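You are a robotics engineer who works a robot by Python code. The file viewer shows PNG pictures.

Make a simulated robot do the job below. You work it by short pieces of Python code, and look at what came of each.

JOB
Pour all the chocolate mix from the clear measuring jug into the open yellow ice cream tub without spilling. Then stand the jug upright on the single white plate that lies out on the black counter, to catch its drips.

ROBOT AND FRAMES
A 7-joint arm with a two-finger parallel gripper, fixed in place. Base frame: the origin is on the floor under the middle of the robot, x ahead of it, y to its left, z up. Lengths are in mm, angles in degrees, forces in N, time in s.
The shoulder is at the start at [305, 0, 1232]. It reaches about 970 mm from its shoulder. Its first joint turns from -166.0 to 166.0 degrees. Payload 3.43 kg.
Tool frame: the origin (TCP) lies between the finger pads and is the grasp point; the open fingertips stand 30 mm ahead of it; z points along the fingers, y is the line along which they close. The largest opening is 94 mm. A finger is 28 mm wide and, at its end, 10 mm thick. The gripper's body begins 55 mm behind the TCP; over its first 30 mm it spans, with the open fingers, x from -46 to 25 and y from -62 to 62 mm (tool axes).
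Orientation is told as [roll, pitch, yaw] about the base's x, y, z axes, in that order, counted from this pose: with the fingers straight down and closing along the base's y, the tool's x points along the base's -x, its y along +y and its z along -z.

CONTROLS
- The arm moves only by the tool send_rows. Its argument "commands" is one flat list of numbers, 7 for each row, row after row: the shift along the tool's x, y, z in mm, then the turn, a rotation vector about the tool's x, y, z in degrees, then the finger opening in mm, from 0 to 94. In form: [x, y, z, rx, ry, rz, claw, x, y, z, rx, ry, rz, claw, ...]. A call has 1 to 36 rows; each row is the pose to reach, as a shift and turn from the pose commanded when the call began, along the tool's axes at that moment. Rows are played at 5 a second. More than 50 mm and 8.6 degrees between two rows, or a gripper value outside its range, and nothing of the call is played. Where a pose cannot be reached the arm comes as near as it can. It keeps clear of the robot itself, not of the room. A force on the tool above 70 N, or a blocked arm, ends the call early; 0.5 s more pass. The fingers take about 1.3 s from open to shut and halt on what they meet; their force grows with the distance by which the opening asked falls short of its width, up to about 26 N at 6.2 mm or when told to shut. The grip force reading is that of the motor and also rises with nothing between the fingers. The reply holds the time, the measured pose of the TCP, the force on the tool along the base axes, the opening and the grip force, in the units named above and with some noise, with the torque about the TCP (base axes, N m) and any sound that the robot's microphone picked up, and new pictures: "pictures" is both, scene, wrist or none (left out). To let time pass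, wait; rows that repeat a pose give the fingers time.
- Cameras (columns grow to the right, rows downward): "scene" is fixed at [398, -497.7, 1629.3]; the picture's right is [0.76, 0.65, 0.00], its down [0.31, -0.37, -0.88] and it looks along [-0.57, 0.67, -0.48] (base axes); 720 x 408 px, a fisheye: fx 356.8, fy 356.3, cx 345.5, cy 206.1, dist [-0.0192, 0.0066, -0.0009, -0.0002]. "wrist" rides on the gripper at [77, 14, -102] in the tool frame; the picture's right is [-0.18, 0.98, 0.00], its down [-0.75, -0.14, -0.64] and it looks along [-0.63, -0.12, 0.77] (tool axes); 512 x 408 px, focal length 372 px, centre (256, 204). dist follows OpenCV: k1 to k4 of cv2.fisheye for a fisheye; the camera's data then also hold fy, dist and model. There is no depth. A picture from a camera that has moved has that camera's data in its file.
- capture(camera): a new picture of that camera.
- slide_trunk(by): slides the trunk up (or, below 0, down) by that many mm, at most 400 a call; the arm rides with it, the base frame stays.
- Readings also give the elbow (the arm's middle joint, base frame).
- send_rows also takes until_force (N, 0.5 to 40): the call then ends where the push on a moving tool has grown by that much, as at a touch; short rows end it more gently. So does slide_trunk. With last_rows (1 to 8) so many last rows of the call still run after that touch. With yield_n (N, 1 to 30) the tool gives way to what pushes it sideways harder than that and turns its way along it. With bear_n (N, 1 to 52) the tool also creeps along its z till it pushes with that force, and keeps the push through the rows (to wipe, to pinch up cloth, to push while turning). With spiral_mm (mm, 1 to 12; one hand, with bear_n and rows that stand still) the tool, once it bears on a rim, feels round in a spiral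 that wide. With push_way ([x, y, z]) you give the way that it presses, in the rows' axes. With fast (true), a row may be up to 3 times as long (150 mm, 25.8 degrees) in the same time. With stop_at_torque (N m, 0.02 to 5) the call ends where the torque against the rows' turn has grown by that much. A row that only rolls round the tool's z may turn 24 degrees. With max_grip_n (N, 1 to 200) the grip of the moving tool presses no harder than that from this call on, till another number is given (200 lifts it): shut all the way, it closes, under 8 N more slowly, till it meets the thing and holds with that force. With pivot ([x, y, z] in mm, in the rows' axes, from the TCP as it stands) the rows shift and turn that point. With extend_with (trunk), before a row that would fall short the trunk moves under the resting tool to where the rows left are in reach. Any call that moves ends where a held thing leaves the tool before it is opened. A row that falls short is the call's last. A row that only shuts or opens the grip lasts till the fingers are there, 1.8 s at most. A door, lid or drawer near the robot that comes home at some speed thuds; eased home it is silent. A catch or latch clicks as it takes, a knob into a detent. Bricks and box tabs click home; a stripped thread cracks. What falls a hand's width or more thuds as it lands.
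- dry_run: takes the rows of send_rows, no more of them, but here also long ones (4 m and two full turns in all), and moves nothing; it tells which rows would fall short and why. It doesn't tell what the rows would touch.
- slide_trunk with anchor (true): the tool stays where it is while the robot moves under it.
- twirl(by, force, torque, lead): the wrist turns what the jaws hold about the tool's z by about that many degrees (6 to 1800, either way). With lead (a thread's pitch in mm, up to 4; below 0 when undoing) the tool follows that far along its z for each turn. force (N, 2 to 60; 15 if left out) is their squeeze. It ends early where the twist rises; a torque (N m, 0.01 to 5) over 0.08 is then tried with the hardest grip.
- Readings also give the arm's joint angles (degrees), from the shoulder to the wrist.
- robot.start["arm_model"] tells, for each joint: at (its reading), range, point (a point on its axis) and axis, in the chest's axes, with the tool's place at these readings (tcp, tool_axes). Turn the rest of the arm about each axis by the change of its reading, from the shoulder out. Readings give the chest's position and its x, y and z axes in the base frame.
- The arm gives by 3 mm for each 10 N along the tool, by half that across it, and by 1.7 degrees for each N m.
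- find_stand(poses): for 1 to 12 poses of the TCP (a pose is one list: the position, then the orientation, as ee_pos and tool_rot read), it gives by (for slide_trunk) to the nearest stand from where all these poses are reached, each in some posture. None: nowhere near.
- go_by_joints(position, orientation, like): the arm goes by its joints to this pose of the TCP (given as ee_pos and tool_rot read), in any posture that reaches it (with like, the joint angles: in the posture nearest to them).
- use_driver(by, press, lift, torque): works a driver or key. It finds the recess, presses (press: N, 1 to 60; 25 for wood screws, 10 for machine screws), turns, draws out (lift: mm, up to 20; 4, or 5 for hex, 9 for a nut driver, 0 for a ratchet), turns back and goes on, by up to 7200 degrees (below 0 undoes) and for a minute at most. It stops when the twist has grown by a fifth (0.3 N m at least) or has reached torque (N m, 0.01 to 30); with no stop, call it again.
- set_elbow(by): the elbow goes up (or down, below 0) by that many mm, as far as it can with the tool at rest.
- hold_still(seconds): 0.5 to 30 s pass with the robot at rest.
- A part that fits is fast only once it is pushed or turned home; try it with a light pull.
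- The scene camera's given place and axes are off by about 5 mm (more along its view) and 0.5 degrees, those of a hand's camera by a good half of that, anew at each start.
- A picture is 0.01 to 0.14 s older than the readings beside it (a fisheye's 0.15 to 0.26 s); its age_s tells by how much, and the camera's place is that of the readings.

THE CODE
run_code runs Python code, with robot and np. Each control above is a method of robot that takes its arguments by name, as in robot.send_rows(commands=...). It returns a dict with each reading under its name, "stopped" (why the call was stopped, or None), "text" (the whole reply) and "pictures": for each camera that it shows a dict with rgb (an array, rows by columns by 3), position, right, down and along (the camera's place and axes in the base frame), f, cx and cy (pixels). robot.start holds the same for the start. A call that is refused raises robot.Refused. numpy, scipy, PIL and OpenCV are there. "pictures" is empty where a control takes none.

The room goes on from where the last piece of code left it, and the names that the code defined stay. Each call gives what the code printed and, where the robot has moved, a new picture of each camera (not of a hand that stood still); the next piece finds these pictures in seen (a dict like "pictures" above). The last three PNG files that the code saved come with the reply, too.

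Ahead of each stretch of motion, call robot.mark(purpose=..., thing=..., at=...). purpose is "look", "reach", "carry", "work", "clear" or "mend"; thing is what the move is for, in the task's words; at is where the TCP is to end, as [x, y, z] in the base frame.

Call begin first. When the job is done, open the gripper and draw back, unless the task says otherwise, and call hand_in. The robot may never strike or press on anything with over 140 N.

Request:
begin()

```text
The code runs in /workdir/runs/start0.
clock: 0.0
ee_pos: [345.0, 605.3, 1303.5]
tool_rot: [-0.1, 0.0, -0.1]
ft_force: [0.5, 0.9, 0.5]
ft_torque: [0.03, 0.01, 0.03]
grip_width: 93.9
grip_force: 0.0
joint angles: [-120.2, 105.4, 68.2, 70.6, -98.4, -115.2, 44.8]
elbow: [142.8, 350.3, 1350.7]
trunk travel left (down, up): [-347.0, 143.0]
chest position: [306.3, 2.7, 1230.5]
chest axes: [[1.0, -0.0002, -0.0009], [0.0002, 1.0, -0.0014], [0.0009, 0.0014, 1.0]]
at 0 s; pictures: scene, wrist
```

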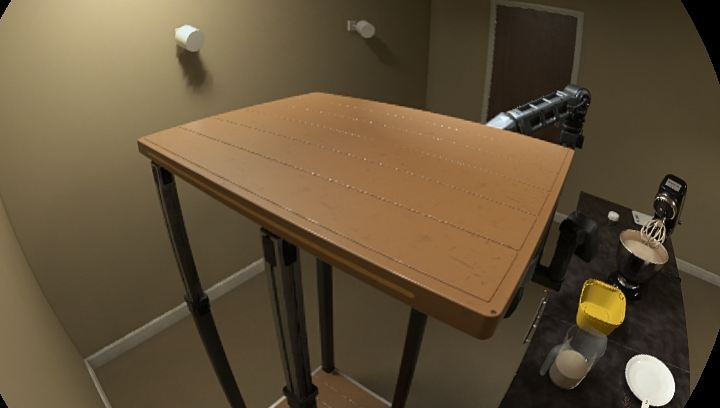

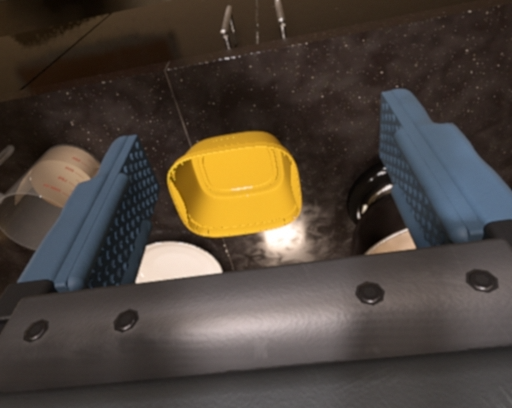

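```python
import numpy as np, cv2
from PIL import Image
s=robot.start
print({k:v for k,v in s.items() if k not in('pictures','text')})
for c,p in s['pictures'].items():
    print(c,{k:v for k,v in p.items() if k!='rgb'})
sc=s['pictures']['scene']; wr=s['pictures']['wrist']
def crop(p,box,k,name):
    im=Image.fromarray(p['rgb'] if isinstance(p,dict) else p).crop(box); im=im.resize((im.width*k,im.height*k),Image.BICUBIC); im.save(name)
crop(sc,(500,160,720,408),4,'a.png')
crop(wr,(0,0,512,408),2,'b.png')
crop(sc,(520,270,700,408),6,'c.png')
```

```text
{'stopped': None, 'clock': 0.0, 'ee_pos': [345.0, 605.3, 1303.5], 'tool_rot': [-0.1, 0.0, -0.1], 'ft_force': [0.5, 0.9, 0.5], 'ft_torque': [0.03, 0.01, 0.03], 'grip_width': 93.9, 'grip_force': 0.0, 'joint angles': [-120.2, 105.4, 68.2, 70.6, -98.4, -115.2, 44.8], 'elbow': [142.8, 350.3, 1350.7], 'trunk travel left (down, up)': [-347.0, 143.0], 'chest position': [306.3, 2.7, 1230.5], 'chest axes': [[1.0, -0.0002, -0.0009], [0.0002, 1.0, -0.0014], [0.0009, 0.0014, 1.0]], 'arm_model': {'at': [-120.16, 105.44, 68.19, 70.56, -98.4, -115.17, 44.81], 'range': [[-164.0, 164.0], [-84.0, 124.0], [-147.0, 147.0], [2.0, 147.0], [-164.0, 164.0], [-115.0, 115.0], [-172.0, 172.0]], 'point': [[-1.2, -1.8, 101.1], [-1.1, -1.7, 1.1], [-59.7, 99.0, 33.4], [-163.0, 348.7, 122.7], [-118.5, 447.1, 176.8], [37.5, 601.6, 280.6], [37.7, 601.7, 210.6]], 'axis': [[0.0009, 0.0014, -1.0], [0.8646, 0.5024, 0.0015], [-0.4845, 0.8331, 0.267], [0.1978, 0.4016, -0.8942], [0.6423, 0.636, 0.4277], [0.7036, -0.7106, -0.0001], [0.0018, 0.0019, -1.0]], 'slides': [False, False, False, False, False, False, False], 'tcp': [37.9, 602.0, 75.6], 'tool_axes': [[-1.0, 0.0016, -0.0018], [0.0016, 1.0, 0.0019], [0.0018, 0.0019, -1.0]]}}
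scene {'position': array([ 398. , -497.7, 1629.3]), 'right': array([0.7635, 0.6458, 0.    ]), 'down': array([ 0.3125, -0.3695, -0.8751]), 'along': array([-0.5651,  0.6682, -0.4839]), 'f': 356.8, 'cx': 345.5, 'cy': 206.1, 'fy': 356.3, 'dist': array([-0.0192,  0.0066, -0.0009, -0.0002]), 'model': 'fisheye', 'age_s': 0.18}
wrist {'position': array([ 268. ,  619.7, 1404.9]), 'right': array([ 1.864e-01,  9.825e-01, -9.000e-04]), 'down': array([ 0.7529, -0.1423,  0.6426]), 'along': array([ 0.6312, -0.1205, -0.7662]), 'f': 372.3, 'cx': 256.0, 'cy': 204.0, 'age_s': 0.019}
at 0 s; pictures: a.png, b.png, c.png
```

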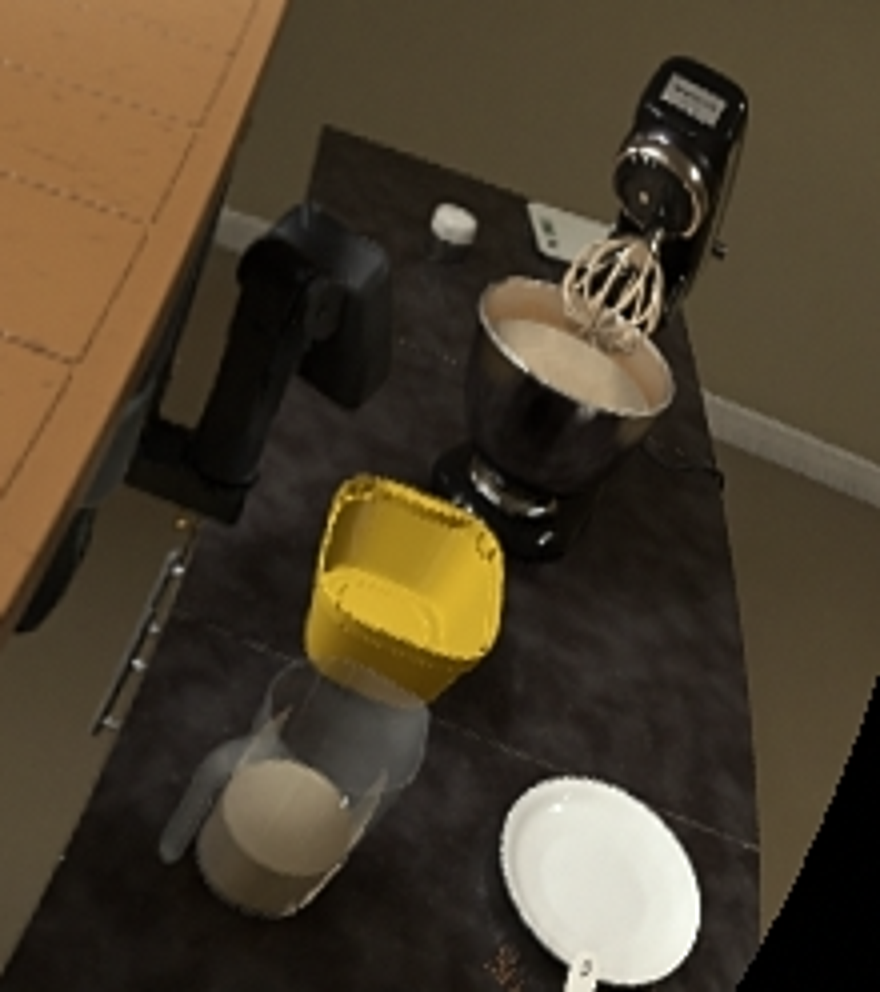

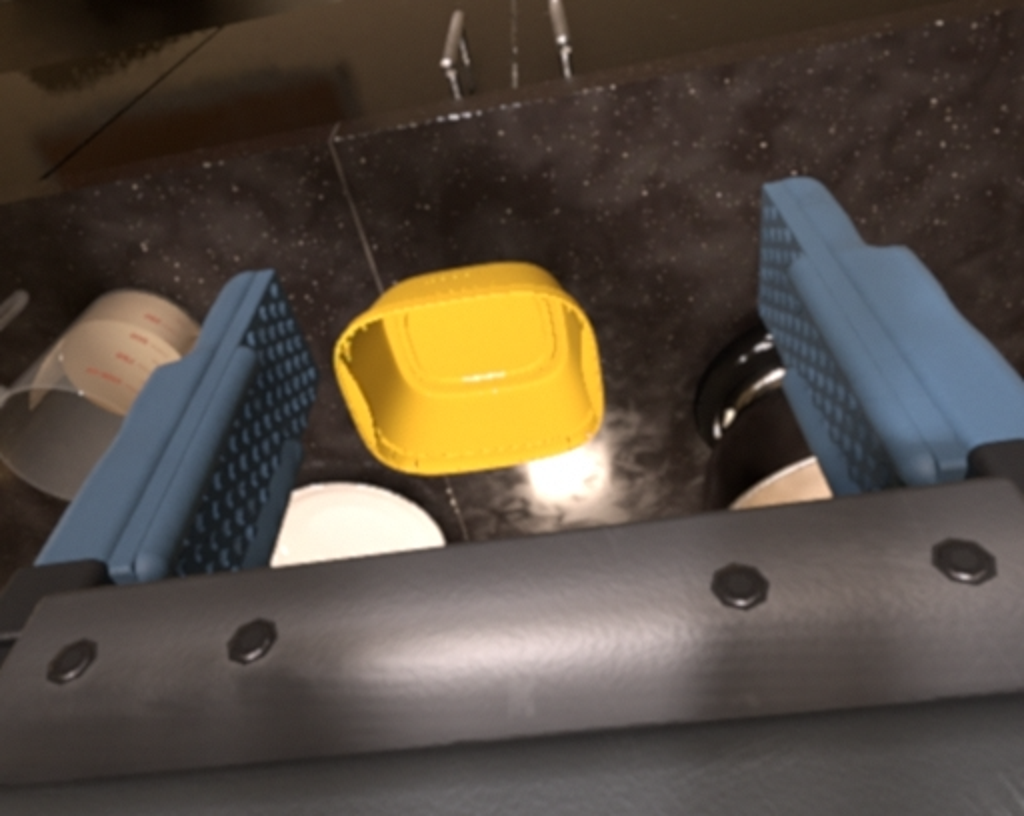

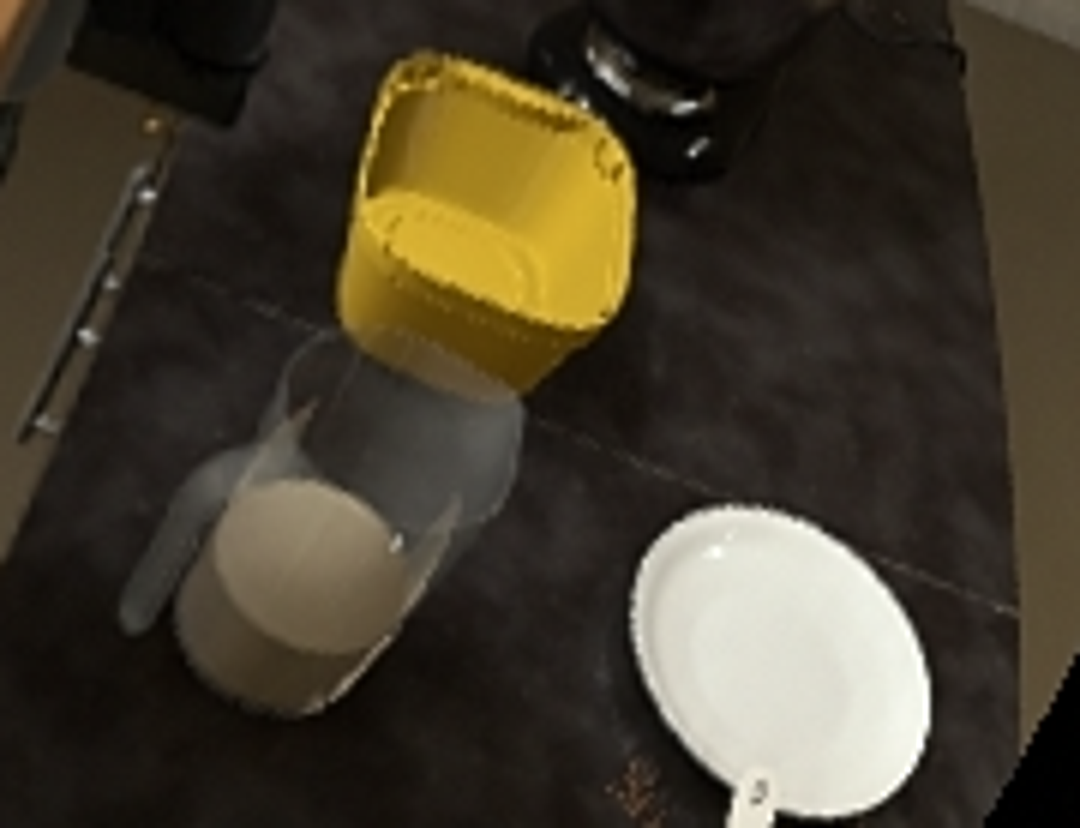

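```python
from scipy.spatial.transform import Rotation as Rot
from scipy.optimize import least_squares
def Rc(p):
    R=np.array([p['right'],p['down'],p['along']],float).T
    u,_,v=np.linalg.svd(R); return u@v
def ray(p,u,v):
    if p.get('model')=='fisheye':
        K=np.array([[p['f'],0,p['cx']],[0,p['fy'],p['cy']],[0,0,1]])
        x=(u-p['cx'])/p['f']; y=(v-p['cy'])/p['fy']; td=np.hypot(x,y); t=td; k=p['dist']
        for i in range(30): t=td/(1+k[0]*t**2+k[1]*t**4+k[2]*t**6+k[3]*t**8)
        d=np.array([np.sin(t)*x/td,np.sin(t)*y/td,np.cos(t)])
    else:
        d=np.array([(u-p['cx'])/p['f'],(v-p['cy'])/p['f'],1.]); d/=np.linalg.norm(d)
    return np.array(p['position'],float),Rc(p)@d
def proj(p,X):
    X=np.atleast_2d(np.array(X,float)); c=(X-np.array(p['position']))@Rc(p)
    if p.get('model')=='fisheye':
        r=np.hypot(c[:,0],c[:,1]); t=np.arctan2(r,c[:,2]); k=p['dist']; td=t*(1+k[0]*t**2+k[1]*t**4+k[2]*t**6+k[3]*t**8)
        return np.c_[p['cx']+p['f']*td*c[:,0]/r,p['cy']+p['fy']*td*c[:,1]/r]
    return np.c_[p['cx']+p['f']*c[:,0]/c[:,2],p['cy']+p['f']*c[:,1]/c[:,2]]
def onz(p,u,v,z):
    o,d=ray(p,u,v); return o+d*(z-o[2])/d[2]
def tri(*obs):
    A=np.zeros((3,3));b=np.zeros(3);rs=[ray(*o) for o in obs]
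    for o,d in rs:
        M=np.eye(3)-np.outer(d,d);A+=M;b+=M@o
    X=np.linalg.solve(A,b)
    return X.round(1),[round(float(np.linalg.norm(np.cross(X-o,d))),1) for o,d in rs]
def C(box,k): return lambda x,y:(box[0]+(x+.5)/k-.5,box[1]+(y+.5)/k-.5)
a=C((500,160),4); b=C((0,0),2); c=C((520,270),6)
print('seam front',tri((sc,*a(168,615)),(wr,*b(331,141))))
print('tub bottom centre',tri((sc,*c(455,265)),(wr,*b(478,322))))
print('liquid centre',tri((sc,*c(312,567)),(wr,*b(128,365))))
print('handle tip',tri((sc,*c(132,628)),(wr,*b(22,296))))
for z in (850,880,900,920):
    print(z,'seam',onz(sc,*a(168,615),z).round(),onz(sc,*a(755,847),z).round(),onz(wr,*b(331,141),z).round(),onz(wr,*b(466,538),z).round())
    print('  edge',onz(sc,*a(0,990),z).round(),onz(sc,*a(325,125),z).round(),onz(wr,*b(0,207),z).round(),onz(wr,*b(1000,10),z).round())
crop(wr,(0,120,140,280),6,'a.png')
g=(255*(sc['rgb']/255.)**0.6).astype(np.uint8)
crop(g,(530,310,630,400),10,'b.png')
crop(g,(600,340,700,408),10,'c.png')
```

```text
seam front (array([437.6, 446.4, 847.6]), [6.5, 6.5])
tub bottom centre (array([613.7, 524.3, 866.6]), [2.6, 2.6])
liquid centre (array([572.6, 232.2, 902. ]), [2.4, 2.4])
handle tip (array([502.7, 170.4, 885.2]), [2.8, 2.8])
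850 seam [431. 440. 850.] [1039.  451.  850.] [444. 448. 850.] [904. 445. 850.]
  edge [437.  42. 850.] [ 429. 1618.  850.] [445. 172. 850.] [443. 919. 850.]
880 seam [430. 404. 880.] [1015.  414.  880.] [434. 457. 880.] [870. 454. 880.]
  edge [436.  21. 880.] [ 428. 1537.  880.] [435. 196. 880.] [434. 903. 880.]
900 seam [429. 380. 900.] [998. 390. 900.] [428. 463. 900.] [847. 460. 900.]
  edge [435.   8. 900.] [ 427. 1482.  900.] [429. 212. 900.] [427. 892. 900.]
920 seam [428. 356. 920.] [982. 365. 920.] [421. 469. 920.] [824. 467. 920.]
  edge [434.  -6. 920.] [ 426. 1428.  920.] [422. 228. 920.] [421. 881. 920.]
at 0 s; pictures: a.png, b.png, c.png
```

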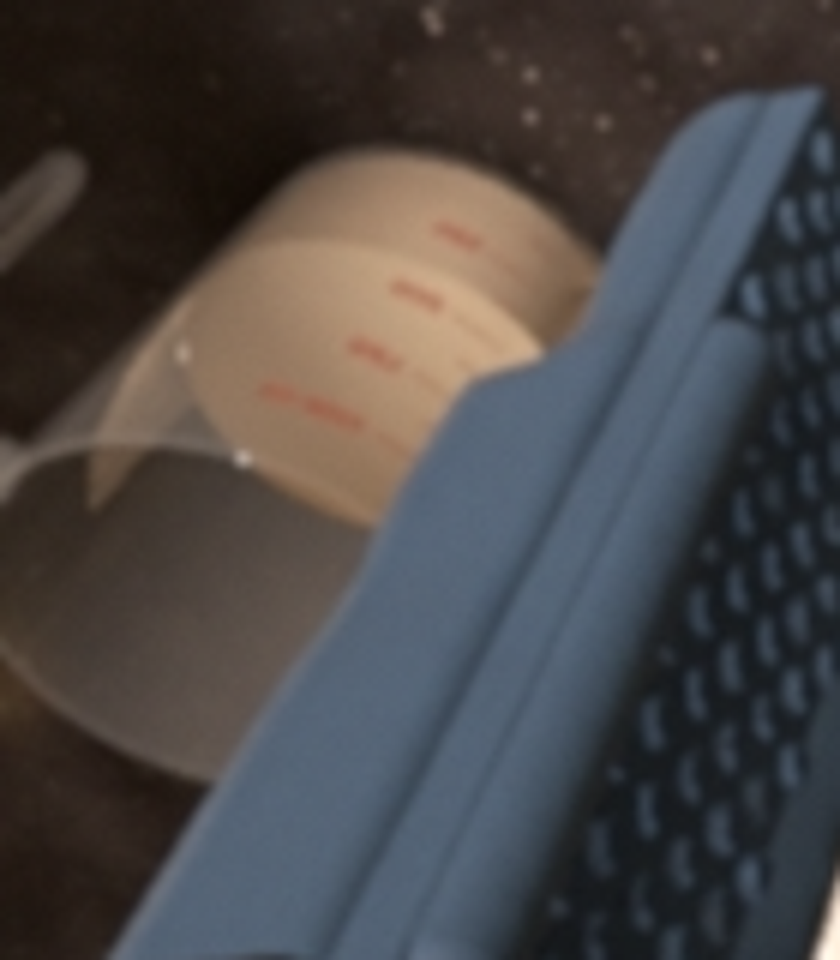

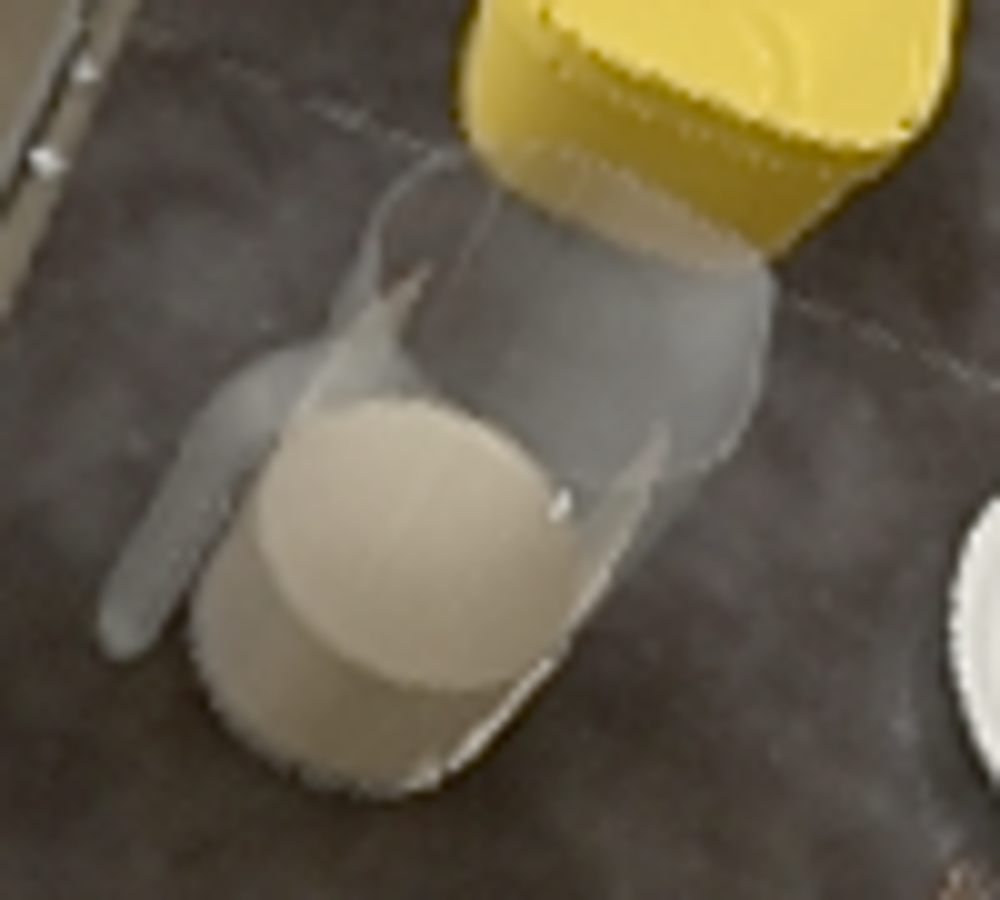

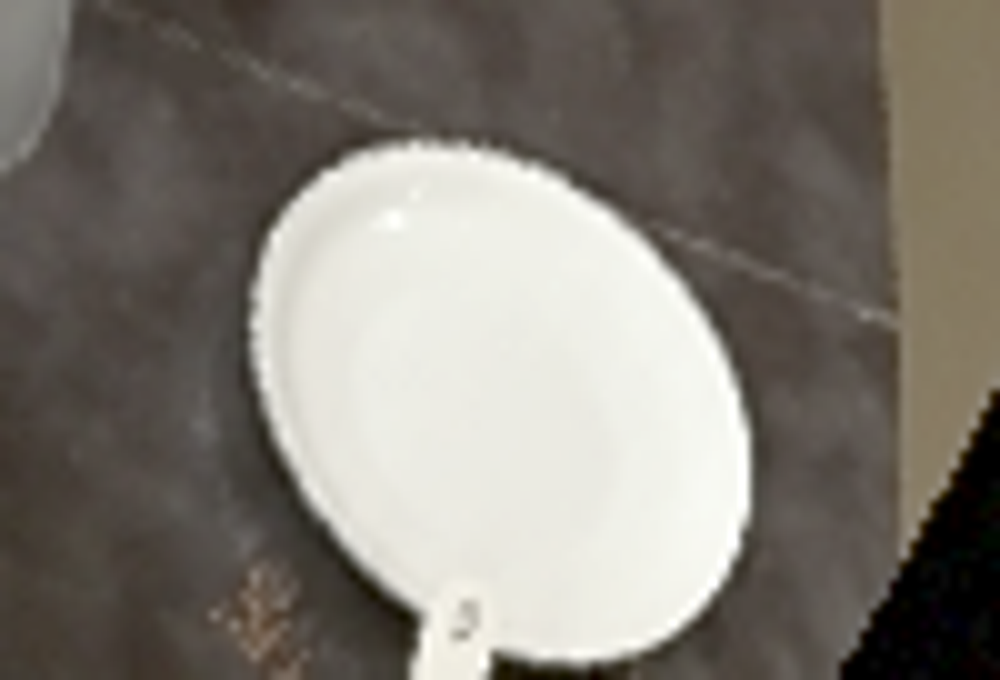

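```python
def circ(cx,cy,z,r,n=360):
    t=np.linspace(0,2*np.pi,n); return np.c_[cx+r*np.cos(t),cy+r*np.sin(t),np.full(n,z)]
def cres(p,pts,P):
    q=proj(p,P); out=[]
    A=q[:-1];B=q[1:];AB=B-A
    for x in pts:
        x=np.array(x);t=np.clip(((x-A)*AB).sum(1)/((AB**2).sum(1)+1e-12),0,1); D=x-(A+t[:,None]*AB); i=np.argmin((D**2).sum(1))
        out.append(np.linalg.norm(D[i])*np.sign(AB[i,0]*D[i,1]-AB[i,1]*D[i,0]))
    return np.array(out)
def fitc(obs,x0):
    r=least_squares(lambda x:np.concatenate([cres(p,pts,circ(*x)) for p,pts in obs]),x0); return r.x.round(1),np.sqrt(np.mean(r.fun**2)).round(2)
wa=C((0,120),6); sb=C((530,310),10); sp=C((600,340),10)
liq=[(sc,[sb(*q) for q in [(258,510),(275,450),(330,410),(400,398),(470,420),(530,470),(578,560),(520,670),(460,690),(380,675),(310,625),(270,565)]]),
     (wr,[wa(*q) for q in [(250,243),(310,238),(400,255),(480,298),(540,350),(182,350),(200,410),(290,490),(370,527)]])]
print('liquid',fitc(liq,[572,232,902,55]))
rim=[(sc,[sb(*q) for q in [(372,240),(390,195),(440,160),(560,150),(400,345),(680,480),(730,450),(760,380)]]),
     (wr,[wa(*q) for q in [(20,470),(70,445),(150,440),(243,458),(330,492),(5,650),(80,720),(160,765),(210,780)]])]
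print('rim',fitc(rim,[572,232,1000,65]))
bot=[(sc,[sb(*q) for q in [(192,620),(205,680),(250,740),(320,785),(390,797),(440,780)]]),(wr,[wa(*q) for q in [(320,162),(380,147),(450,158),(520,195),(590,255)]])]
print('bottom',fitc(bot,[572,232,852,50]))
pl=[(sc,[sp(*q) for q in [(250,330),(275,220),(340,160),(430,142),(530,160),(630,225),(710,330),(752,470),(725,580),(660,645),(570,667),(400,600),(320,520),(270,420)]]),
    (wr,[b(*q) for q in [(295,490),(340,482),(390,492),(425,512),(444,540)]])]
print('plate',fitc(pl,[850,330,865,90]))
for z in (940,950,960,970):
    print(z,[onz(sc,*c(*q),z)[:2].round().tolist() for q in [(400,55),(355,210),(600,325),(625,140)]],[onz(wr,*b(*q),z)[:2].round().tolist() for q in [(575,300),(340,335),(390,468),(598,435)]])
for z in (860,900,950,1000,1050,1100): print(z,onz(sc,*sp(460,585),z).round())
# top view of scene camera
def topview(p,z,x0,x1,y0,y1,k=1):
    xs=np.arange(x1,x0,-1/k); ys=np.arange(y1,y0,-1/k); Y,X=np.meshgrid(ys,xs)
    q=proj(p,np.c_[X.ravel(),Y.ravel(),np.full(X.size,z)]).astype(np.float32)
    return cv2.remap(p['rgb'],q[:,0].reshape(X.shape),q[:,1].reshape(X.shape),cv2.INTER_CUBIC)
Image.fromarray(np.vstack([topview(sc,850,400,1060,-50,1100),topview(wr,850,400,1060,-50,1100)])).save('a.png')
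crop(g,(470,60,640,330),4,'b.png')
```

```text
liquid (array([573.8, 229. , 906.9,  50.6]), np.float64(1.15))
rim (array([ 574.2,  231.1, 1004.2,   58.1]), np.float64(1.37))
bottom (array([575.1, 227.3, 854.3,  47.3]), np.float64(1.11))
plate (array([859.5, 325.9, 876.1,  99.9]), np.float64(1.03))
940 [[537.0, 591.0], [532.0, 439.0], [686.0, 428.0], [691.0, 596.0]] [[558.0, 610.0], [556.0, 432.0], [698.0, 429.0], [693.0, 612.0]]
950 [[535.0, 575.0], [530.0, 425.0], [682.0, 414.0], [687.0, 580.0]] [[552.0, 611.0], [550.0, 436.0], [689.0, 433.0], [684.0, 612.0]]
960 [[533.0, 559.0], [528.0, 412.0], [678.0, 401.0], [682.0, 564.0]] [[546.0, 611.0], [544.0, 441.0], [679.0, 437.0], [675.0, 612.0]]
970 [[531.0, 543.0], [527.0, 398.0], [673.0, 387.0], [678.0, 549.0]] [[540.0, 611.0], [537.0, 445.0], [670.0, 441.0], [665.0, 612.0]]
860 [854. 259. 860.]
900 [830. 220. 900.]
950 [801. 171. 950.]
1000 [ 771.  121. 1000.]
1050 [ 741.   72. 1050.]
1100 [ 712.   23. 1100.]
at 0 s; pictures: a.png, b.png
```

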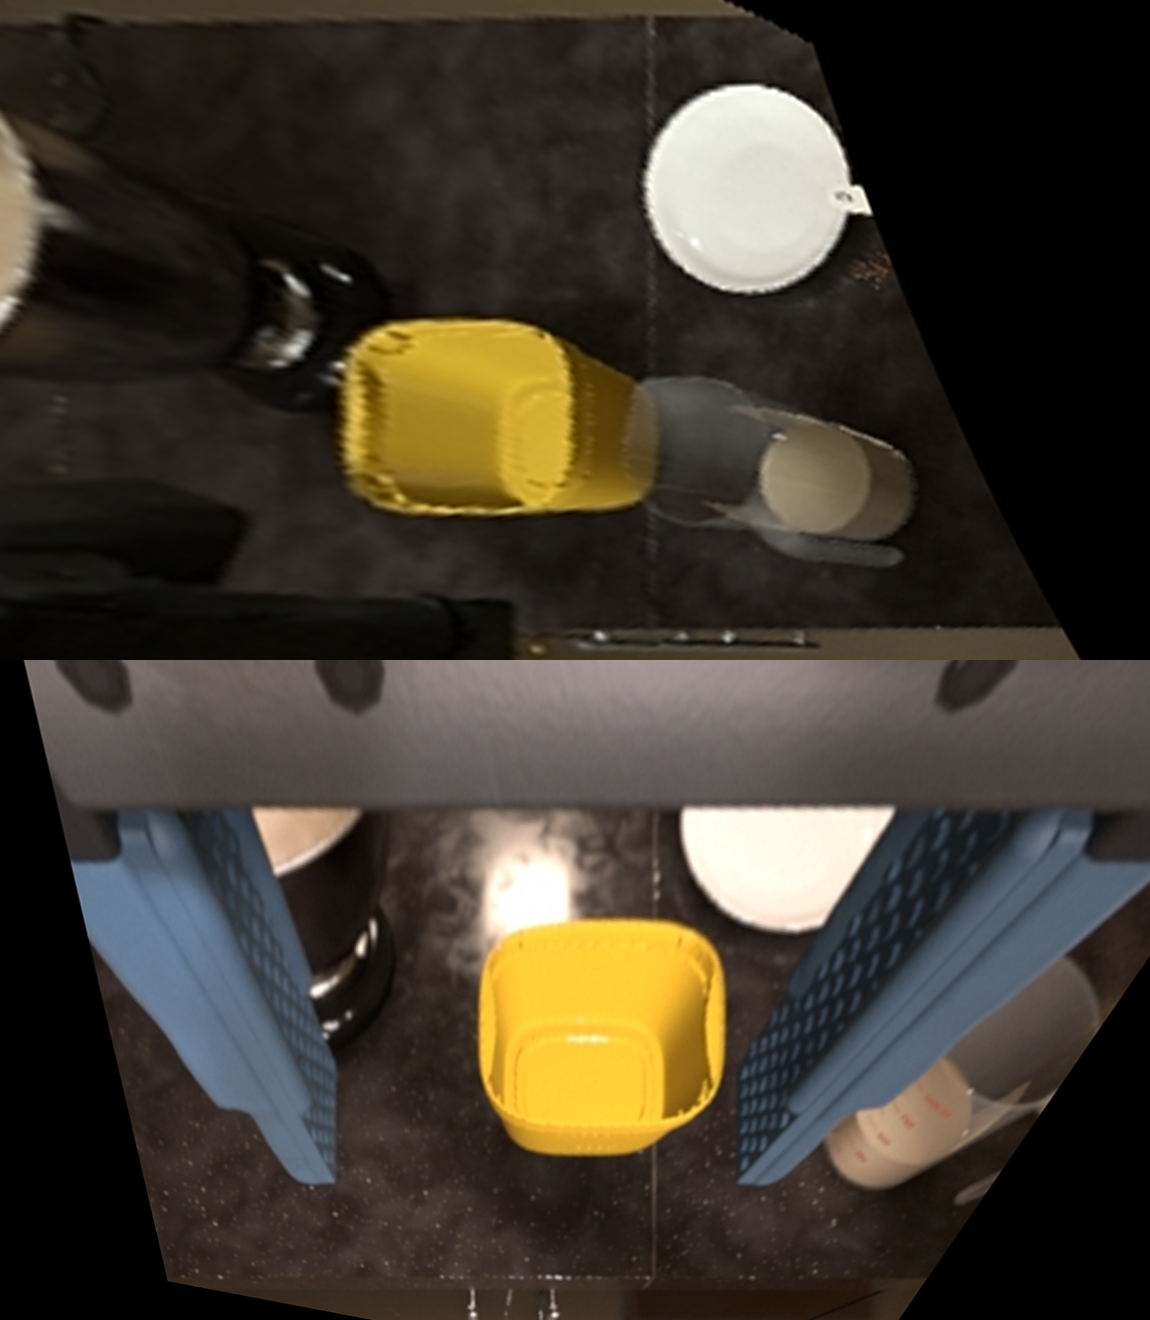

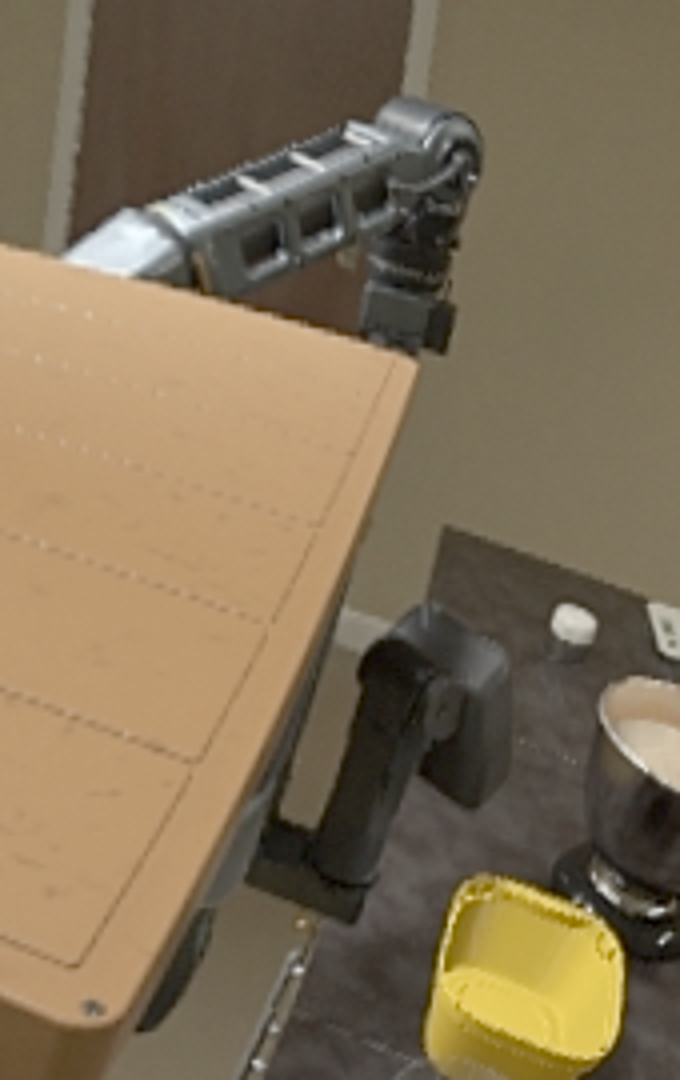

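```python
R0=np.diag([-1.,1,-1])
def rpy2R(r): return Rot.from_euler('xyz',r,degrees=True).as_matrix()@R0
def R2rpy(R): return Rot.from_matrix(R@R0).as_euler('xyz',degrees=True)
AM=s['arm_model']; q0=np.array(AM['at']); JP=np.array(AM['point']); JA=np.array(AM['axis']); JA/=np.linalg.norm(JA,axis=1)[:,None]; JR=np.array(AM['range'])
CH=np.array(s['chest position']); CA=np.array(s['chest axes']).T
def fk(q,dz=0):
    R=np.eye(3);t=np.zeros(3);pts=[];ax=[]
    for i in range(7):
        pts.append(R@JP[i]+t); ax.append(R@JA[i])
        Ri=Rot.from_rotvec(JA[i]*np.radians(q[i]-q0[i])).as_matrix()
        t=t+R@(JP[i]-Ri@JP[i]);R=R@Ri
    o=CH+[0,0,dz]
    return CA@(R@np.array(AM['tcp'])+t)+o, CA@R@np.array(AM['tool_axes']).T, np.array(pts)@CA.T+o, np.array(ax)@CA.T
def ik(q,P,R,dz=0):
    q=np.array(q,float)
    for it in range(60):
        p,Rr,pts,ax=fk(q,dz)
        e=np.r_[(P-p)/300,Rot.from_matrix(R@Rr.T).as_rotvec()]
        if np.linalg.norm(e)<1e-4: break
        J=np.vstack([np.cross(ax,p-pts).T/300,ax.T])
        dq=np.degrees(J.T@np.linalg.solve(J@J.T+1e-4*np.eye(6),e))
        q=np.clip(q+dq*min(1,10/np.abs(dq).max()),JR[:,0],JR[:,1])
    return q,np.linalg.norm(e)
def toolR(az,p,up=False):
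    a_,p_=np.radians([az,p]); z=np.array([np.cos(p_)*np.cos(a_),np.cos(p_)*np.sin(a_),-np.sin(p_)])
    y=np.array([-np.sin(a_),np.cos(a_),0])*(-1 if up else 1); return np.c_[np.cross(y,z),y,z]
def interp(P0,Ra,P1,Rb,n,ease=False):
    rv=Rot.from_matrix(Rb@Ra.T).as_rotvec(); out=[]
    for i in range(1,n+1):
        t=i/n
        if ease: t=t*t*(3-2*t)
        out.append((P0+(P1-P0)*t,Rot.from_rotvec(rv*t).as_matrix()@Ra))
    return out
Pc=np.array(s['ee_pos']); Rcur=rpy2R(s['tool_rot'])
def jugR(saz,tilt):  # columns: spout dir, left, up
    return Rot.from_euler('z',saz,degrees=True).as_matrix()@Rot.from_euler('y',tilt,degrees=True).as_matrix()
def sim(pitch,up,saz=90,paz=90,dz=0):
    J0=np.array([574,229,851.]); RJ=jugR(40,0); G=np.array([503,170,940.]); RG=toolR(-50,pitch,up)
    gP=RJ.T@(G-J0); gR=RJ.T@RG; lip=np.array([70,0,152.])
    way=[('pre',G-RG[:,2]*120,RG),('grasp',G,RG),('lift',G+[0,0,50],RG)]
    for t,L in [(20,[615,400,1020]),(60,[615,490,990]),(90,[615,500,970]),(120,[615,510,970])]:
        Rj=jugR(saz,t); way.append((t,np.array(L)+Rj@(gP-lip),Rj@gR))
    Rj=jugR(saz,40); way.append((40,np.array([615,480,1050])+Rj@(gP-lip),Rj@gR))
    Rj=jugR(paz,0); way.append(('plate',np.array([859,326,860])+Rj@gP,Rj@gR))
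    q=q0.copy();P,R=Pc+[0,0,dz],Rcur
    for n,P1,R1 in way:
        for pp,rr in interp(P,R,P1,R1,15): q,e=ik(q,pp,rr,dz)
        P,R=P1,R1; pts=fk(q,dz)[2]
        print(n,P.round(),q.round(),round(e,3),'elb',pts[3].round(),'wr',pts[5].round())
for pitch,up in [(30,False),(30,True),(15,False)]:
    print(pitch,up); sim(pitch,up)
```

```text
30 False
pre [ 436.  250. 1000.] [-150.   41.   82.  128. -114. -104.   60.] 0.0 elb [ 91. 169. 932.] wr [ 322.  386. 1102.]
grasp [503. 170. 940.] [-158.   32.  102.  134.  -97. -100.   59.] 0.0 elb [131. 113. 884.] wr [ 389.  306. 1042.]
lift [503. 170. 990.] [-150.   33.   91.  138. -103.  -99.   51.] 0.0 elb [136. 146. 894.] wr [ 389.  306. 1092.]
20 [ 615.  226. 1016.] [-138.   24.   86.  144.  -67.  -82.   -1.] 0.0 elb [207. 140. 865.] wr [ 437.  261. 1113.]
60 [ 615.  354. 1099.] [-118.   41.   59.  116. -105.  -77.  -21.] 0.0 elb [204. 266. 943.] wr [ 437.  443. 1150.]
90 [ 615.  437. 1132.] [-111.   46.   53.   97. -124.  -76.  -32.] 0.0 elb [223. 300. 971.] wr [ 437.  540. 1132.]
120 [ 615.  537. 1142.] [-104.   51.   48.   74. -139.  -77.  -44.] 0.0 elb [ 254.  330. 1001.] wr [ 437.  625. 1091.]
40 [ 615.  315. 1106.] [-120.   42.   62.  128.  -94.  -76.  -17.] 0.0 elb [193. 266. 947.] wr [ 437.  381. 1185.]
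plate [859. 234. 949.] [-89.  38.  78. 115. -34. -57.  -8.] 0.0 elb [348. 253. 918.] wr [ 681.  234. 1052.]
30 True
pre [ 436.  250. 1000.] [-144.   90.  112.  128. -140.  -59.  -88.] 0.0 elb [1.000e+00 2.680e+02 1.214e+03] wr [ 322.  386. 1102.]
grasp [503. 170. 940.] [-133.   85.  123.  134. -128.  -40.  -96.] 0.0 elb [  55.  314. 1174.] wr [ 389.  306. 1042.]
lift [503. 170. 990.] [-135.   89.  116.  138. -132.  -41.  -99.] 0.0 elb [  48.  313. 1206.] wr [ 389.  306. 1092.]
20 [ 615.  226. 1016.] [-116.  106.  125.  144. -146.   16. -135.] 0.0 elb [ 164.  370. 1319.] wr [ 437.  261. 1113.]
60 [ 615.  354. 1099.] [-126.   90.  102.  116. -164.  -35. -155.] 0.0 elb [  98.  348. 1220.] wr [ 437.  443. 1150.]
90 [ 615.  437. 1132.] [-122.   78.   93.   97. -164.  -55. -172.] 0.184 elb [ 129.  356. 1149.] wr [ 437.  541. 1132.]
120 [ 615.  537. 1142.] [-112.   73.   87.   69. -164.  -74. -172.] 0.626 elb [ 199.  374. 1117.] wr [ 438.  641. 1087.]
40 [ 615.  315. 1106.] [-128.   93.  100.  128. -140.  -24. -164.] 0.0 elb [  85.  340. 1246.] wr [ 437.  381. 1184.]
plate [859. 234. 949.] [ -62.  112.  145.  115. -155.   39. -146.] 0.0 elb [ 508.  330. 1351.] wr [ 681.  234. 1051.]
15 False
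pre [428. 259. 971.] [-155.   32.   84.  118. -118. -109.   66.] 0.0 elb [126. 126. 891.] wr [ 301.  410. 1024.]
grasp [503. 170. 940.] [-164.   32.  108.  128. -108.  -95.   67.] 0.0 elb [123.  92. 882.] wr [376. 322. 993.]
lift [503. 170. 990.] [-158.   32.   99.  133. -112.  -94.   59.] 0.0 elb [128. 114. 886.] wr [ 376.  322. 1043.]
20 [ 615.  226. 1016.] [-164.   22.  110.  144.  -69.  -65.    9.] 0.0 elb [180.  76. 854.] wr [ 417.  244. 1066.]
60 [ 615.  354. 1099.] [-125.   35.   64.  124.  -96.  -65.  -24.] 0.0 elb [194. 219. 909.] wr [ 417.  400. 1126.]
90 [ 615.  437. 1132.] [-118.   42.   57.  108. -112.  -62.  -41.] 0.0 elb [200. 270. 949.] wr [ 417.  490. 1132.]
120 [ 615.  537. 1142.] [-111.   49.   52.   88. -126.  -62.  -55.] 0.0 elb [220. 311. 986.] wr [ 417.  583. 1115.]
40 [ 615.  315. 1106.] [-127.   34.   67.  133.  -86.  -66.  -15.] 0.0 elb [191. 210. 904.] wr [ 417.  349. 1147.]
plate [859. 234. 949.] [-95.  27.  78. 114. -35. -41.   6.] 0.0 elb [327. 191. 875.] wr [ 661.  234. 1002.]
at 0 s; pictures: none, as the robot has not moved
```

```python
cmd={'P':Pc.copy(),'R':Rcur.copy(),'w':94.}
def rows_of(path):
    out=[]
    for P,R,w in path:
        out+=list(cmd['R'].T@(P-cmd['P']))+list(np.degrees(Rot.from_matrix(cmd['R'].T@R).as_rotvec()))+[w]
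    return [float(v) for v in out]
def show(r): print({k:r[k] for k in ('stopped','clock','ee_pos','tool_rot','ft_force','ft_torque','grip_width','grip_force','joint angles','elbow','chest position') if k in r}); ex=[k for k in r if k not in s]; print({k:r[k] for k in ex}) if ex else None
def play(path,**kw):
    r=robot.send_rows(commands=rows_of(path),**kw)
    if r['stopped'] is None: cmd.update(P=np.array(path[-1][0],float),R=path[-1][1].copy(),w=path[-1][2])
    else: cmd.update(P=np.array(r['ee_pos']),R=rpy2R(r['tool_rot']))
    show(r); print('cmd',cmd['P'].round(1),R2rpy(cmd['R']).round(1)); return r
def dry(path): print(robot.dry_run(commands=rows_of(path))['text'])
def line(P1,R1,w1,n,ease=True,start=None):
    P0,Ra,w0=start if start else (cmd['P'],cmd['R'],cmd['w'])
    return [(p,r,w0+(w1-w0)*(i+1)/n) for i,(p,r) in enumerate(interp(P0,Ra,np.array(P1,float),R1,n,ease))]
camP=Rcur.T@(wr['position']-Pc); camR=Rcur.T@Rc(wr)
def vcam(P,R):
    M=R@camR; return dict(position=P+R@camP,right=M[:,0],down=M[:,1],along=M[:,2],f=wr['f'],cx=256,cy=204)
def draw(p,img,curves,k=1,col=(0,255,0)):
    im=cv2.resize(img,None,fx=k,fy=k,interpolation=cv2.INTER_CUBIC) if k!=1 else img.copy()
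    for cu in curves:
        cu=np.array(cu,float); ok=((cu-p['position'])@np.array(p['along']))>10
        if ok.sum()<2: continue
        q=(proj(p,cu[ok])+.5)*k-.5; cv2.polylines(im,[np.round(q*8).astype(np.int32)],False,col,1,cv2.LINE_AA,3)
    return im
model=[circ(574,229,852,47),circ(574,229,1004,58),[[503,170,885],[505,172,985],[530,192,1000]],circ(859,326,872,100),[[540,428,940],[690,428,940],[690,612,940],[540,612,940],[540,428,940]],[[830,220,900],[712,23,1100]]]
RG=toolR(-50,30); G=np.array([503,170,940.]); pre=G-RG[:,2]*120
ims=[]
for P,R in [(np.array([385,430,1170.]),toolR(-25,65)),(np.array([395,370,1120.]),toolR(-28,60)),(np.array([405,320,1060.]),toolR(-35,52)),(np.array([415,290,1030.]),toolR(-38,48)),(pre,toolR(-45,40)),(pre,RG)]:
    ims.append(draw(vcam(P,R),wr['rgb'],model))
Image.fromarray(np.vstack([np.hstack(ims[:3]),np.hstack(ims[3:])])).save('a.png')
dry(line([395,370,1120.],toolR(-28,60),94,12))
```

```text
would fall short: row 3, 4, 5, 6, 7, 8, 9, 10, 11, 12 (row 3: the arm would meet the robot's body; short by 23.0 mm and 3.0 degrees; no clear posture reaches the last pose from here; with extend_with the robot looks for a place from which the rows are in reach)
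at 0 s; pictures: scene, wrist, a.png
```

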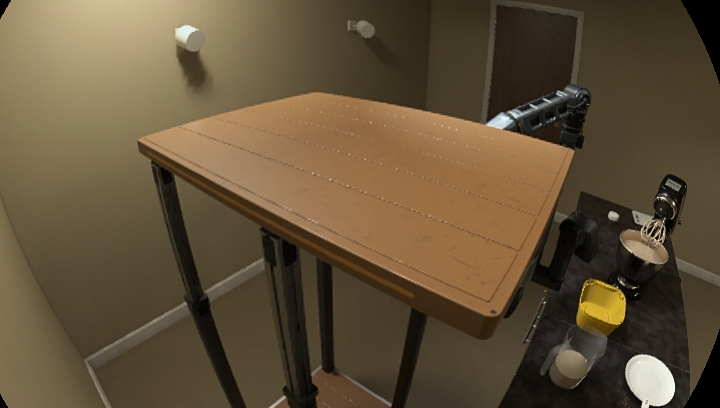

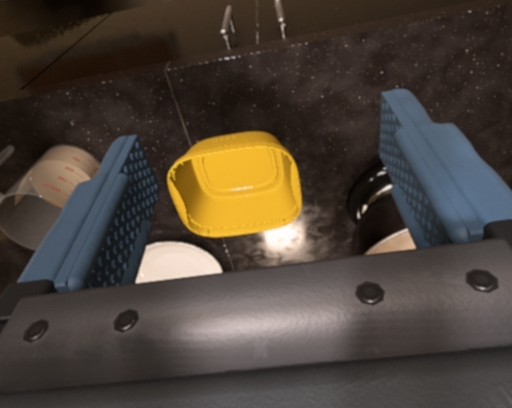

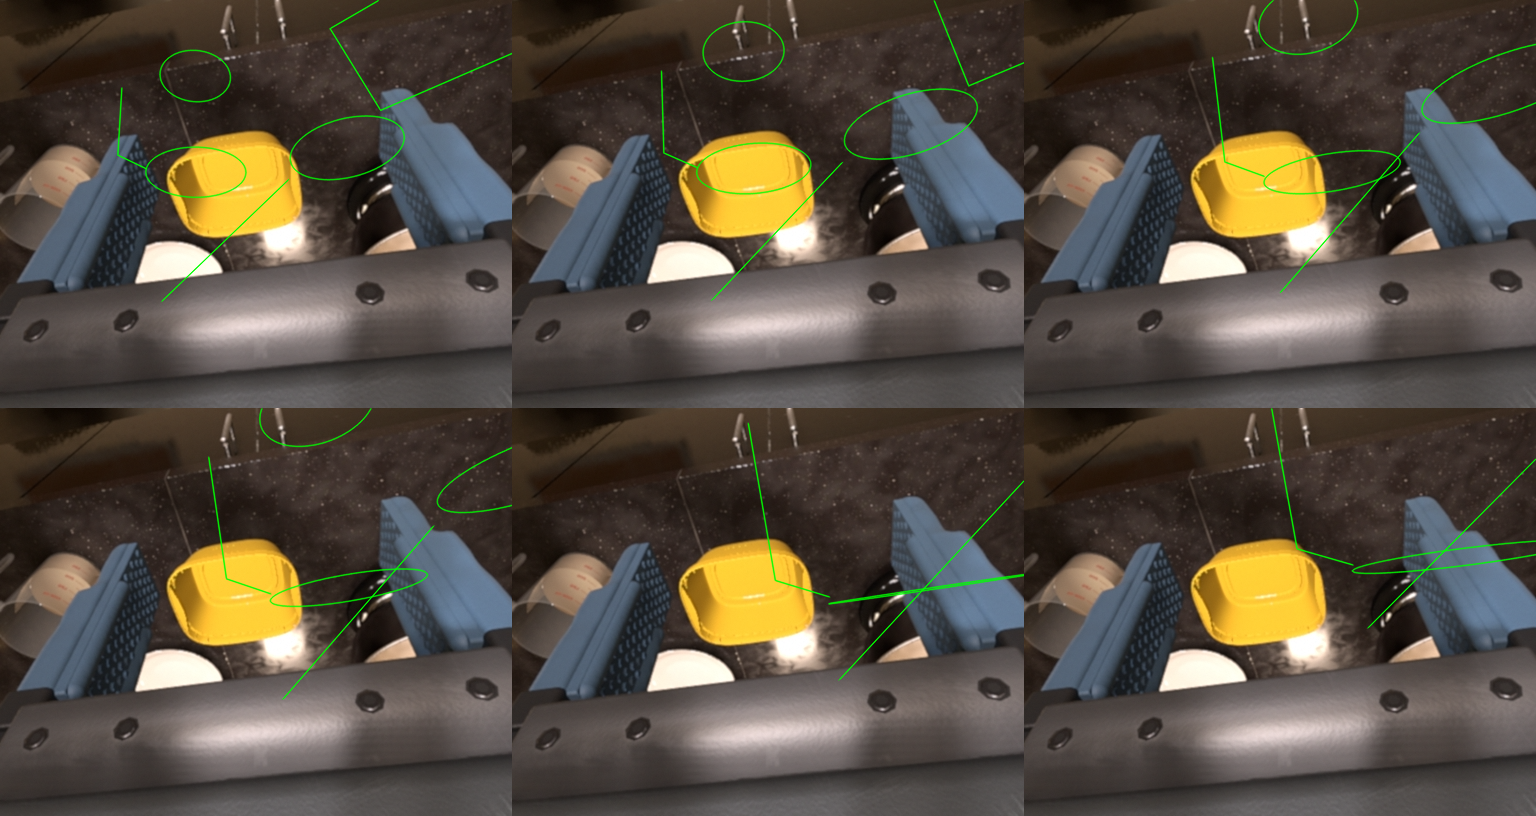

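```python
for z in (1400,1420,1450,1480): print(z,[onz(sc,*q,z).round().tolist() for q in [(492,318),(574,150),(315,92),(137,139)]])
def poses_for(pitch,up,saz=90,paz=90):
    J0=np.array([574,229,851.]); RJ=jugR(40,0); G=np.array([503,170,940.]); RG=toolR(-50,pitch,up)
    gP=RJ.T@(G-J0); gR=RJ.T@RG; lip=np.array([70,0,152.])
    way=[('pre',G-RG[:,2]*120,RG),('grasp',G,RG),('lift',G+[0,0,50],RG)]
    for t,L in [(20,[615,400,1020]),(60,[615,490,990]),(90,[615,500,970]),(120,[615,510,970])]:
        Rj=jugR(saz,t); way.append((t,np.array(L)+Rj@(gP-lip),Rj@gR))
    Rj=jugR(saz,40); way.append((40,np.array([615,480,1050])+Rj@(gP-lip),Rj@gR))
    Rj=jugR(paz,0); way.append(('plate',np.array([859,326,860])+Rj@gP,Rj@gR))
    return way
def PL(P,R): return [float(v) for v in list(P)+list(R2rpy(R))]
for pitch in (30,15):
    W=poses_for(pitch,False)
    print(pitch,'all',robot.find_stand(poses=[PL(P,R) for n,P,R in W])['text'])
    for n,P,R in W: print(n,robot.find_stand(poses=[PL(P,R)])['text'])
for P,R in [([345,605,1150.],toolR(-15,70)),([370,550,1100.],toolR(-20,65)),([380,480,1080.],toolR(-25,60)),([390,420,1060.],toolR(-28,55)),([400,370,1040.],toolR(-30,50)),(pre,RG)]:
    print(P); dry(line(P,R,94,14))
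```

```text
1400 [[366.0, -255.0, 1400.0], [367.0, 382.0, 1400.0], [-481.0, 377.0, 1400.0], [-501.0, -254.0, 1400.0]]
1420 [[369.0, -276.0, 1420.0], [370.0, 305.0, 1420.0], [-404.0, 301.0, 1420.0], [-423.0, -275.0, 1420.0]]
1450 [[373.0, -308.0, 1450.0], [374.0, 190.0, 1450.0], [-289.0, 187.0, 1450.0], [-305.0, -307.0, 1450.0]]
1480 [[377.0, -340.0, 1480.0], [378.0, 75.0, 1480.0], [-174.0, 72.0, 1480.0], [-188.0, -339.0, 1480.0]]
30 all by: 100.0
pre by: 0.0
grasp by: 0.0
lift by: 0.0
20 by: 100.0
60 by: 0.0
90 by: 0.0
120 by: -100.0
40 by: 0.0
plate by: 0.0
15 all by: 0.0
pre by: 0.0
grasp by: 0.0
lift by: 0.0
20 by: 0.0
60 by: 0.0
90 by: 0.0
120 by: 0.0
40 by: 0.0
plate by: 0.0
[345, 605, 1150.0]
every row is in reach
[370, 550, 1100.0]
would fall short: row 5, 6, 7, 8, 9, 10, 11, 12, 13, 14 (row 5: the arm would meet the robot's body; short by 10.0 mm and 1.0 degrees; the last pose is in reach with the trunk moved by -150.0 mm; with extend_with the robot looks for a place from which the rows are in reach)
[380, 480, 1080.0]
would fall short: row 3, 4, 5, 6, 7, 8, 9, 10, 11, 12, 13, 14 (row 3: the arm would meet the robot's body; short by 5.0 mm and 1.0 degrees; the last pose is in reach with the trunk moved by -150.0 mm; with extend_with the robot looks for a place from which the rows are in reach)
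[390, 420, 1060.0]
would fall short: row 3, 4, 5, 6, 7, 8, 9, 10, 11, 12, 13, 14 (row 3: the arm would meet the robot's body; short by 9.0 mm and 1.0 degrees; no clear posture reaches the last pose from here; with extend_with the robot looks for a place from which the rows are in reach)
[400, 370, 1040.0]
would fall short: row 3, 4, 5, 6, 7, 8, 9, 10, 11, 12, 13, 14 (row 3: the arm would meet the robot's body; short by 24.0 mm and 3.0 degrees; the last pose is in reach with the trunk moved by 100.0 mm; with extend_with the robot looks for a place from which the rows are in reach)
[ 436.19955209  249.60967378 1000.        ]
would fall short: row 3, 4, 5, 6, 7, 8, 9, 10, 11, 12, 13, 14 (row 3: the arm would meet the robot's body; short by 29.0 mm and 4.0 degrees; another posture of the arm reaches the last pose; with extend_with the robot looks for a place from which the rows are in reach)
at 0 s; pictures: scene, wrist
```

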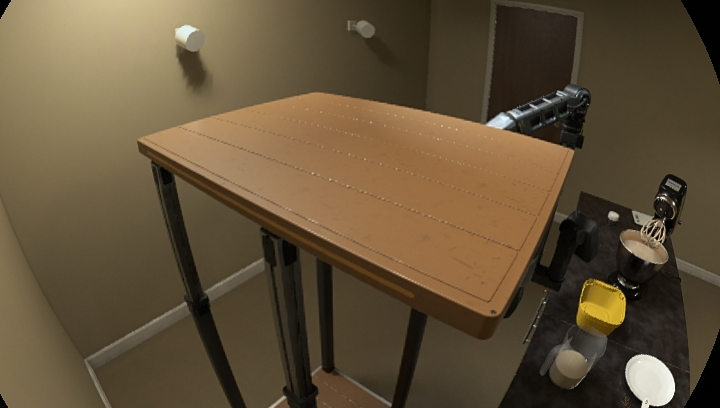

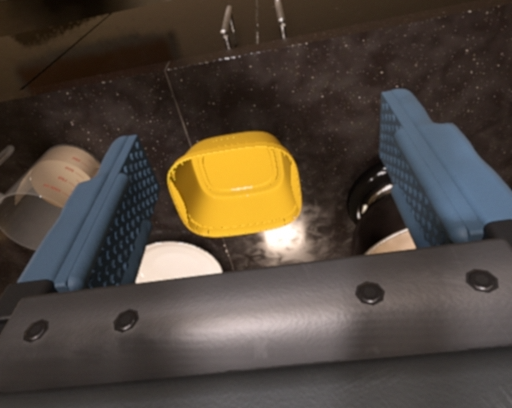

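```python
for z in (1380,1300,1200,1000): print(z,onz(sc,419,318,z).round(),onz(sc,403,407,z).round(),onz(sc,163,168,z).round(),onz(sc,238,407,z).round(),onz(sc,324,262,z).round())
def dtxt(path): return robot.dry_run(commands=rows_of(path))['text']
for pitch in (30,20,15,5):
    W=poses_for(pitch,False)
    for via in ([([345,605,1150.],toolR(-15,70))],[([360,605,1120.],toolR(-20,55))],[([400,600,1100.],toolR(-30,45))],[([400,640,1150.],toolR(-20,60)),([420,450,1050.],toolR(-35,40))]):
        path=[(np.array(P),R,94) for P,R in via]+[(P,R,94) for n,P,R in W]
        print(pitch,[v[0] for v in via],dtxt(path))
```

```text
1380 [ 303. -277. 1380.] [ 345. -367. 1380.] [-281. -271. 1380.] [ 251. -452. 1380.] [ 173. -269. 1380.]
1300 [ 272. -206. 1300.] [ 328. -325. 1300.] [-499. -198. 1300.] [ 203. -437. 1300.] [ 101. -196. 1300.]
1200 [ 234. -117. 1200.] [ 306. -273. 1200.] [-771. -107. 1200.] [ 144. -419. 1200.] [  10. -104. 1200.]
1000 [ 157.   61. 1000.] [ 264. -168. 1000.] [-1315.    75.  1000.] [  26. -382. 1000.] [-170.   79. 1000.]
30 [[345, 605, 1150.0]] would fall short: row 1, 2, 3, 4, 5, 6 (row 1: the arm would meet the robot's body; short by 115.0 mm and 18.0 degrees; another posture of the arm reaches the last pose; with extend_with the robot looks for a place from which the rows are in reach)
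30 [[360, 605, 1120.0]] would fall short: row 1, 2, 3, 4, 5, 6 (row 1: the arm would meet the robot's body; short by 146.0 mm and 32.0 degrees; another posture of the arm reaches the last pose; with extend_with the robot looks for a place from which the rows are in reach)
30 [[400, 600, 1100.0]] would fall short: row 2, 3, 4, 5, 6 (row 2: the arm would meet the robot's body; short by 322.0 mm and 22.0 degrees; another posture of the arm reaches the last pose; with extend_with the robot looks for a place from which the rows are in reach)
30 [[400, 640, 1150.0], [420, 450, 1050.0]] would fall short: row 2, 3, 4, 5, 6, 7 (row 2: the arm would meet the robot's body; short by 160.0 mm and 18.0 degrees; another posture of the arm reaches the last pose; with extend_with the robot looks for a place from which the rows are in reach)
20 [[345, 605, 1150.0]] would fall short: row 1, 2, 3, 4, 5, 6 (row 1: the arm would meet the robot's body; short by 115.0 mm and 18.0 degrees; another posture of the arm reaches the last pose; with extend_with the robot looks for a place from which the rows are in reach)
20 [[360, 605, 1120.0]] would fall short: row 1, 2, 3, 4, 5, 6 (row 1: the arm would meet the robot's body; short by 146.0 mm and 32.0 degrees; another posture of the arm reaches the last pose; with extend_with the robot looks for a place from which the rows are in reach)
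20 [[400, 600, 1100.0]] would fall short: row 2, 3, 4, 5, 6, 7 (row 2: the arm would meet the robot's body; short by 309.0 mm and 27.0 degrees; another posture of the arm reaches the last pose; with extend_with the robot looks for a place from which the rows are in reach)
20 [[400, 640, 1150.0], [420, 450, 1050.0]] would fall short: row 2, 3, 4, 5, 6, 7 (row 2: the arm would meet the robot's body; short by 160.0 mm and 18.0 degrees; another posture of the arm reaches the last pose; with extend_with the robot looks for a place from which the rows are in reach)
15 [[345, 605, 1150.0]] would fall short: row 1, 2, 3, 4, 5, 6 (row 1: the arm would meet the robot's body; short by 115.0 mm and 18.0 degrees; another posture of the arm reaches the last pose; with extend_with the robot looks for a place from which the rows are in reach)
15 [[360, 605, 1120.0]] would fall short: row 1, 2, 3, 4, 5, 6 (row 1: the arm would meet the robot's body; short by 146.0 mm and 32.0 degrees; another posture of the arm reaches the last pose; with extend_with the robot looks for a place from which the rows are in reach)
15 [[400, 600, 1100.0]] would fall short: row 2, 3, 4, 5, 6, 7 (row 2: the arm would meet the robot's body; short by 310.0 mm and 30.0 degrees; another posture of the arm reaches the last pose; with extend_with the robot looks for a place from which the rows are in reach)
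15 [[400, 640, 1150.0], [420, 450, 1050.0]] would fall short: row 2, 3, 4, 5, 6, 7 (row 2: the arm would meet the robot's body; short by 160.0 mm and 18.0 degrees; another posture of the arm reaches the last pose; with extend_with the robot looks for a place from which the rows are in reach)
5 [[345, 605, 1150.0]] would fall short: row 1, 2, 3, 4, 5, 6 (row 1: the arm would meet the robot's body; short by 115.0 mm and 18.0 degrees; another posture of the arm reaches the last pose; with extend_with the robot looks for a place from which the rows are in reach)
5 [[360, 605, 1120.0]] would fall short: row 1, 2, 3, 4, 5, 6, 7 (row 1: the arm would meet the robot's body; short by 146.0 mm and 32.0 degrees; another posture of the arm reaches the last pose; with extend_with the robot looks for a place from which the rows are in reach)
5 [[400, 600, 1100.0]] would fall short: row 2, 3, 4, 5, 6, 7 (row 2: the arm would meet the robot's body; short by 321.0 mm and 39.0 degrees; another posture of the arm reaches the last pose; with extend_with the robot looks for a place from which the rows are in reach)
5 [[400, 640, 1150.0], [420, 450, 1050.0]] would fall short: row 2, 3, 4, 5, 6 (row 2: the arm would meet the robot's body; short by 160.0 mm and 18.0 degrees; another posture of the arm reaches the last pose; with extend_with the robot looks for a place from which the rows are in reach)
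at 0 s; pictures: scene, wrist
```

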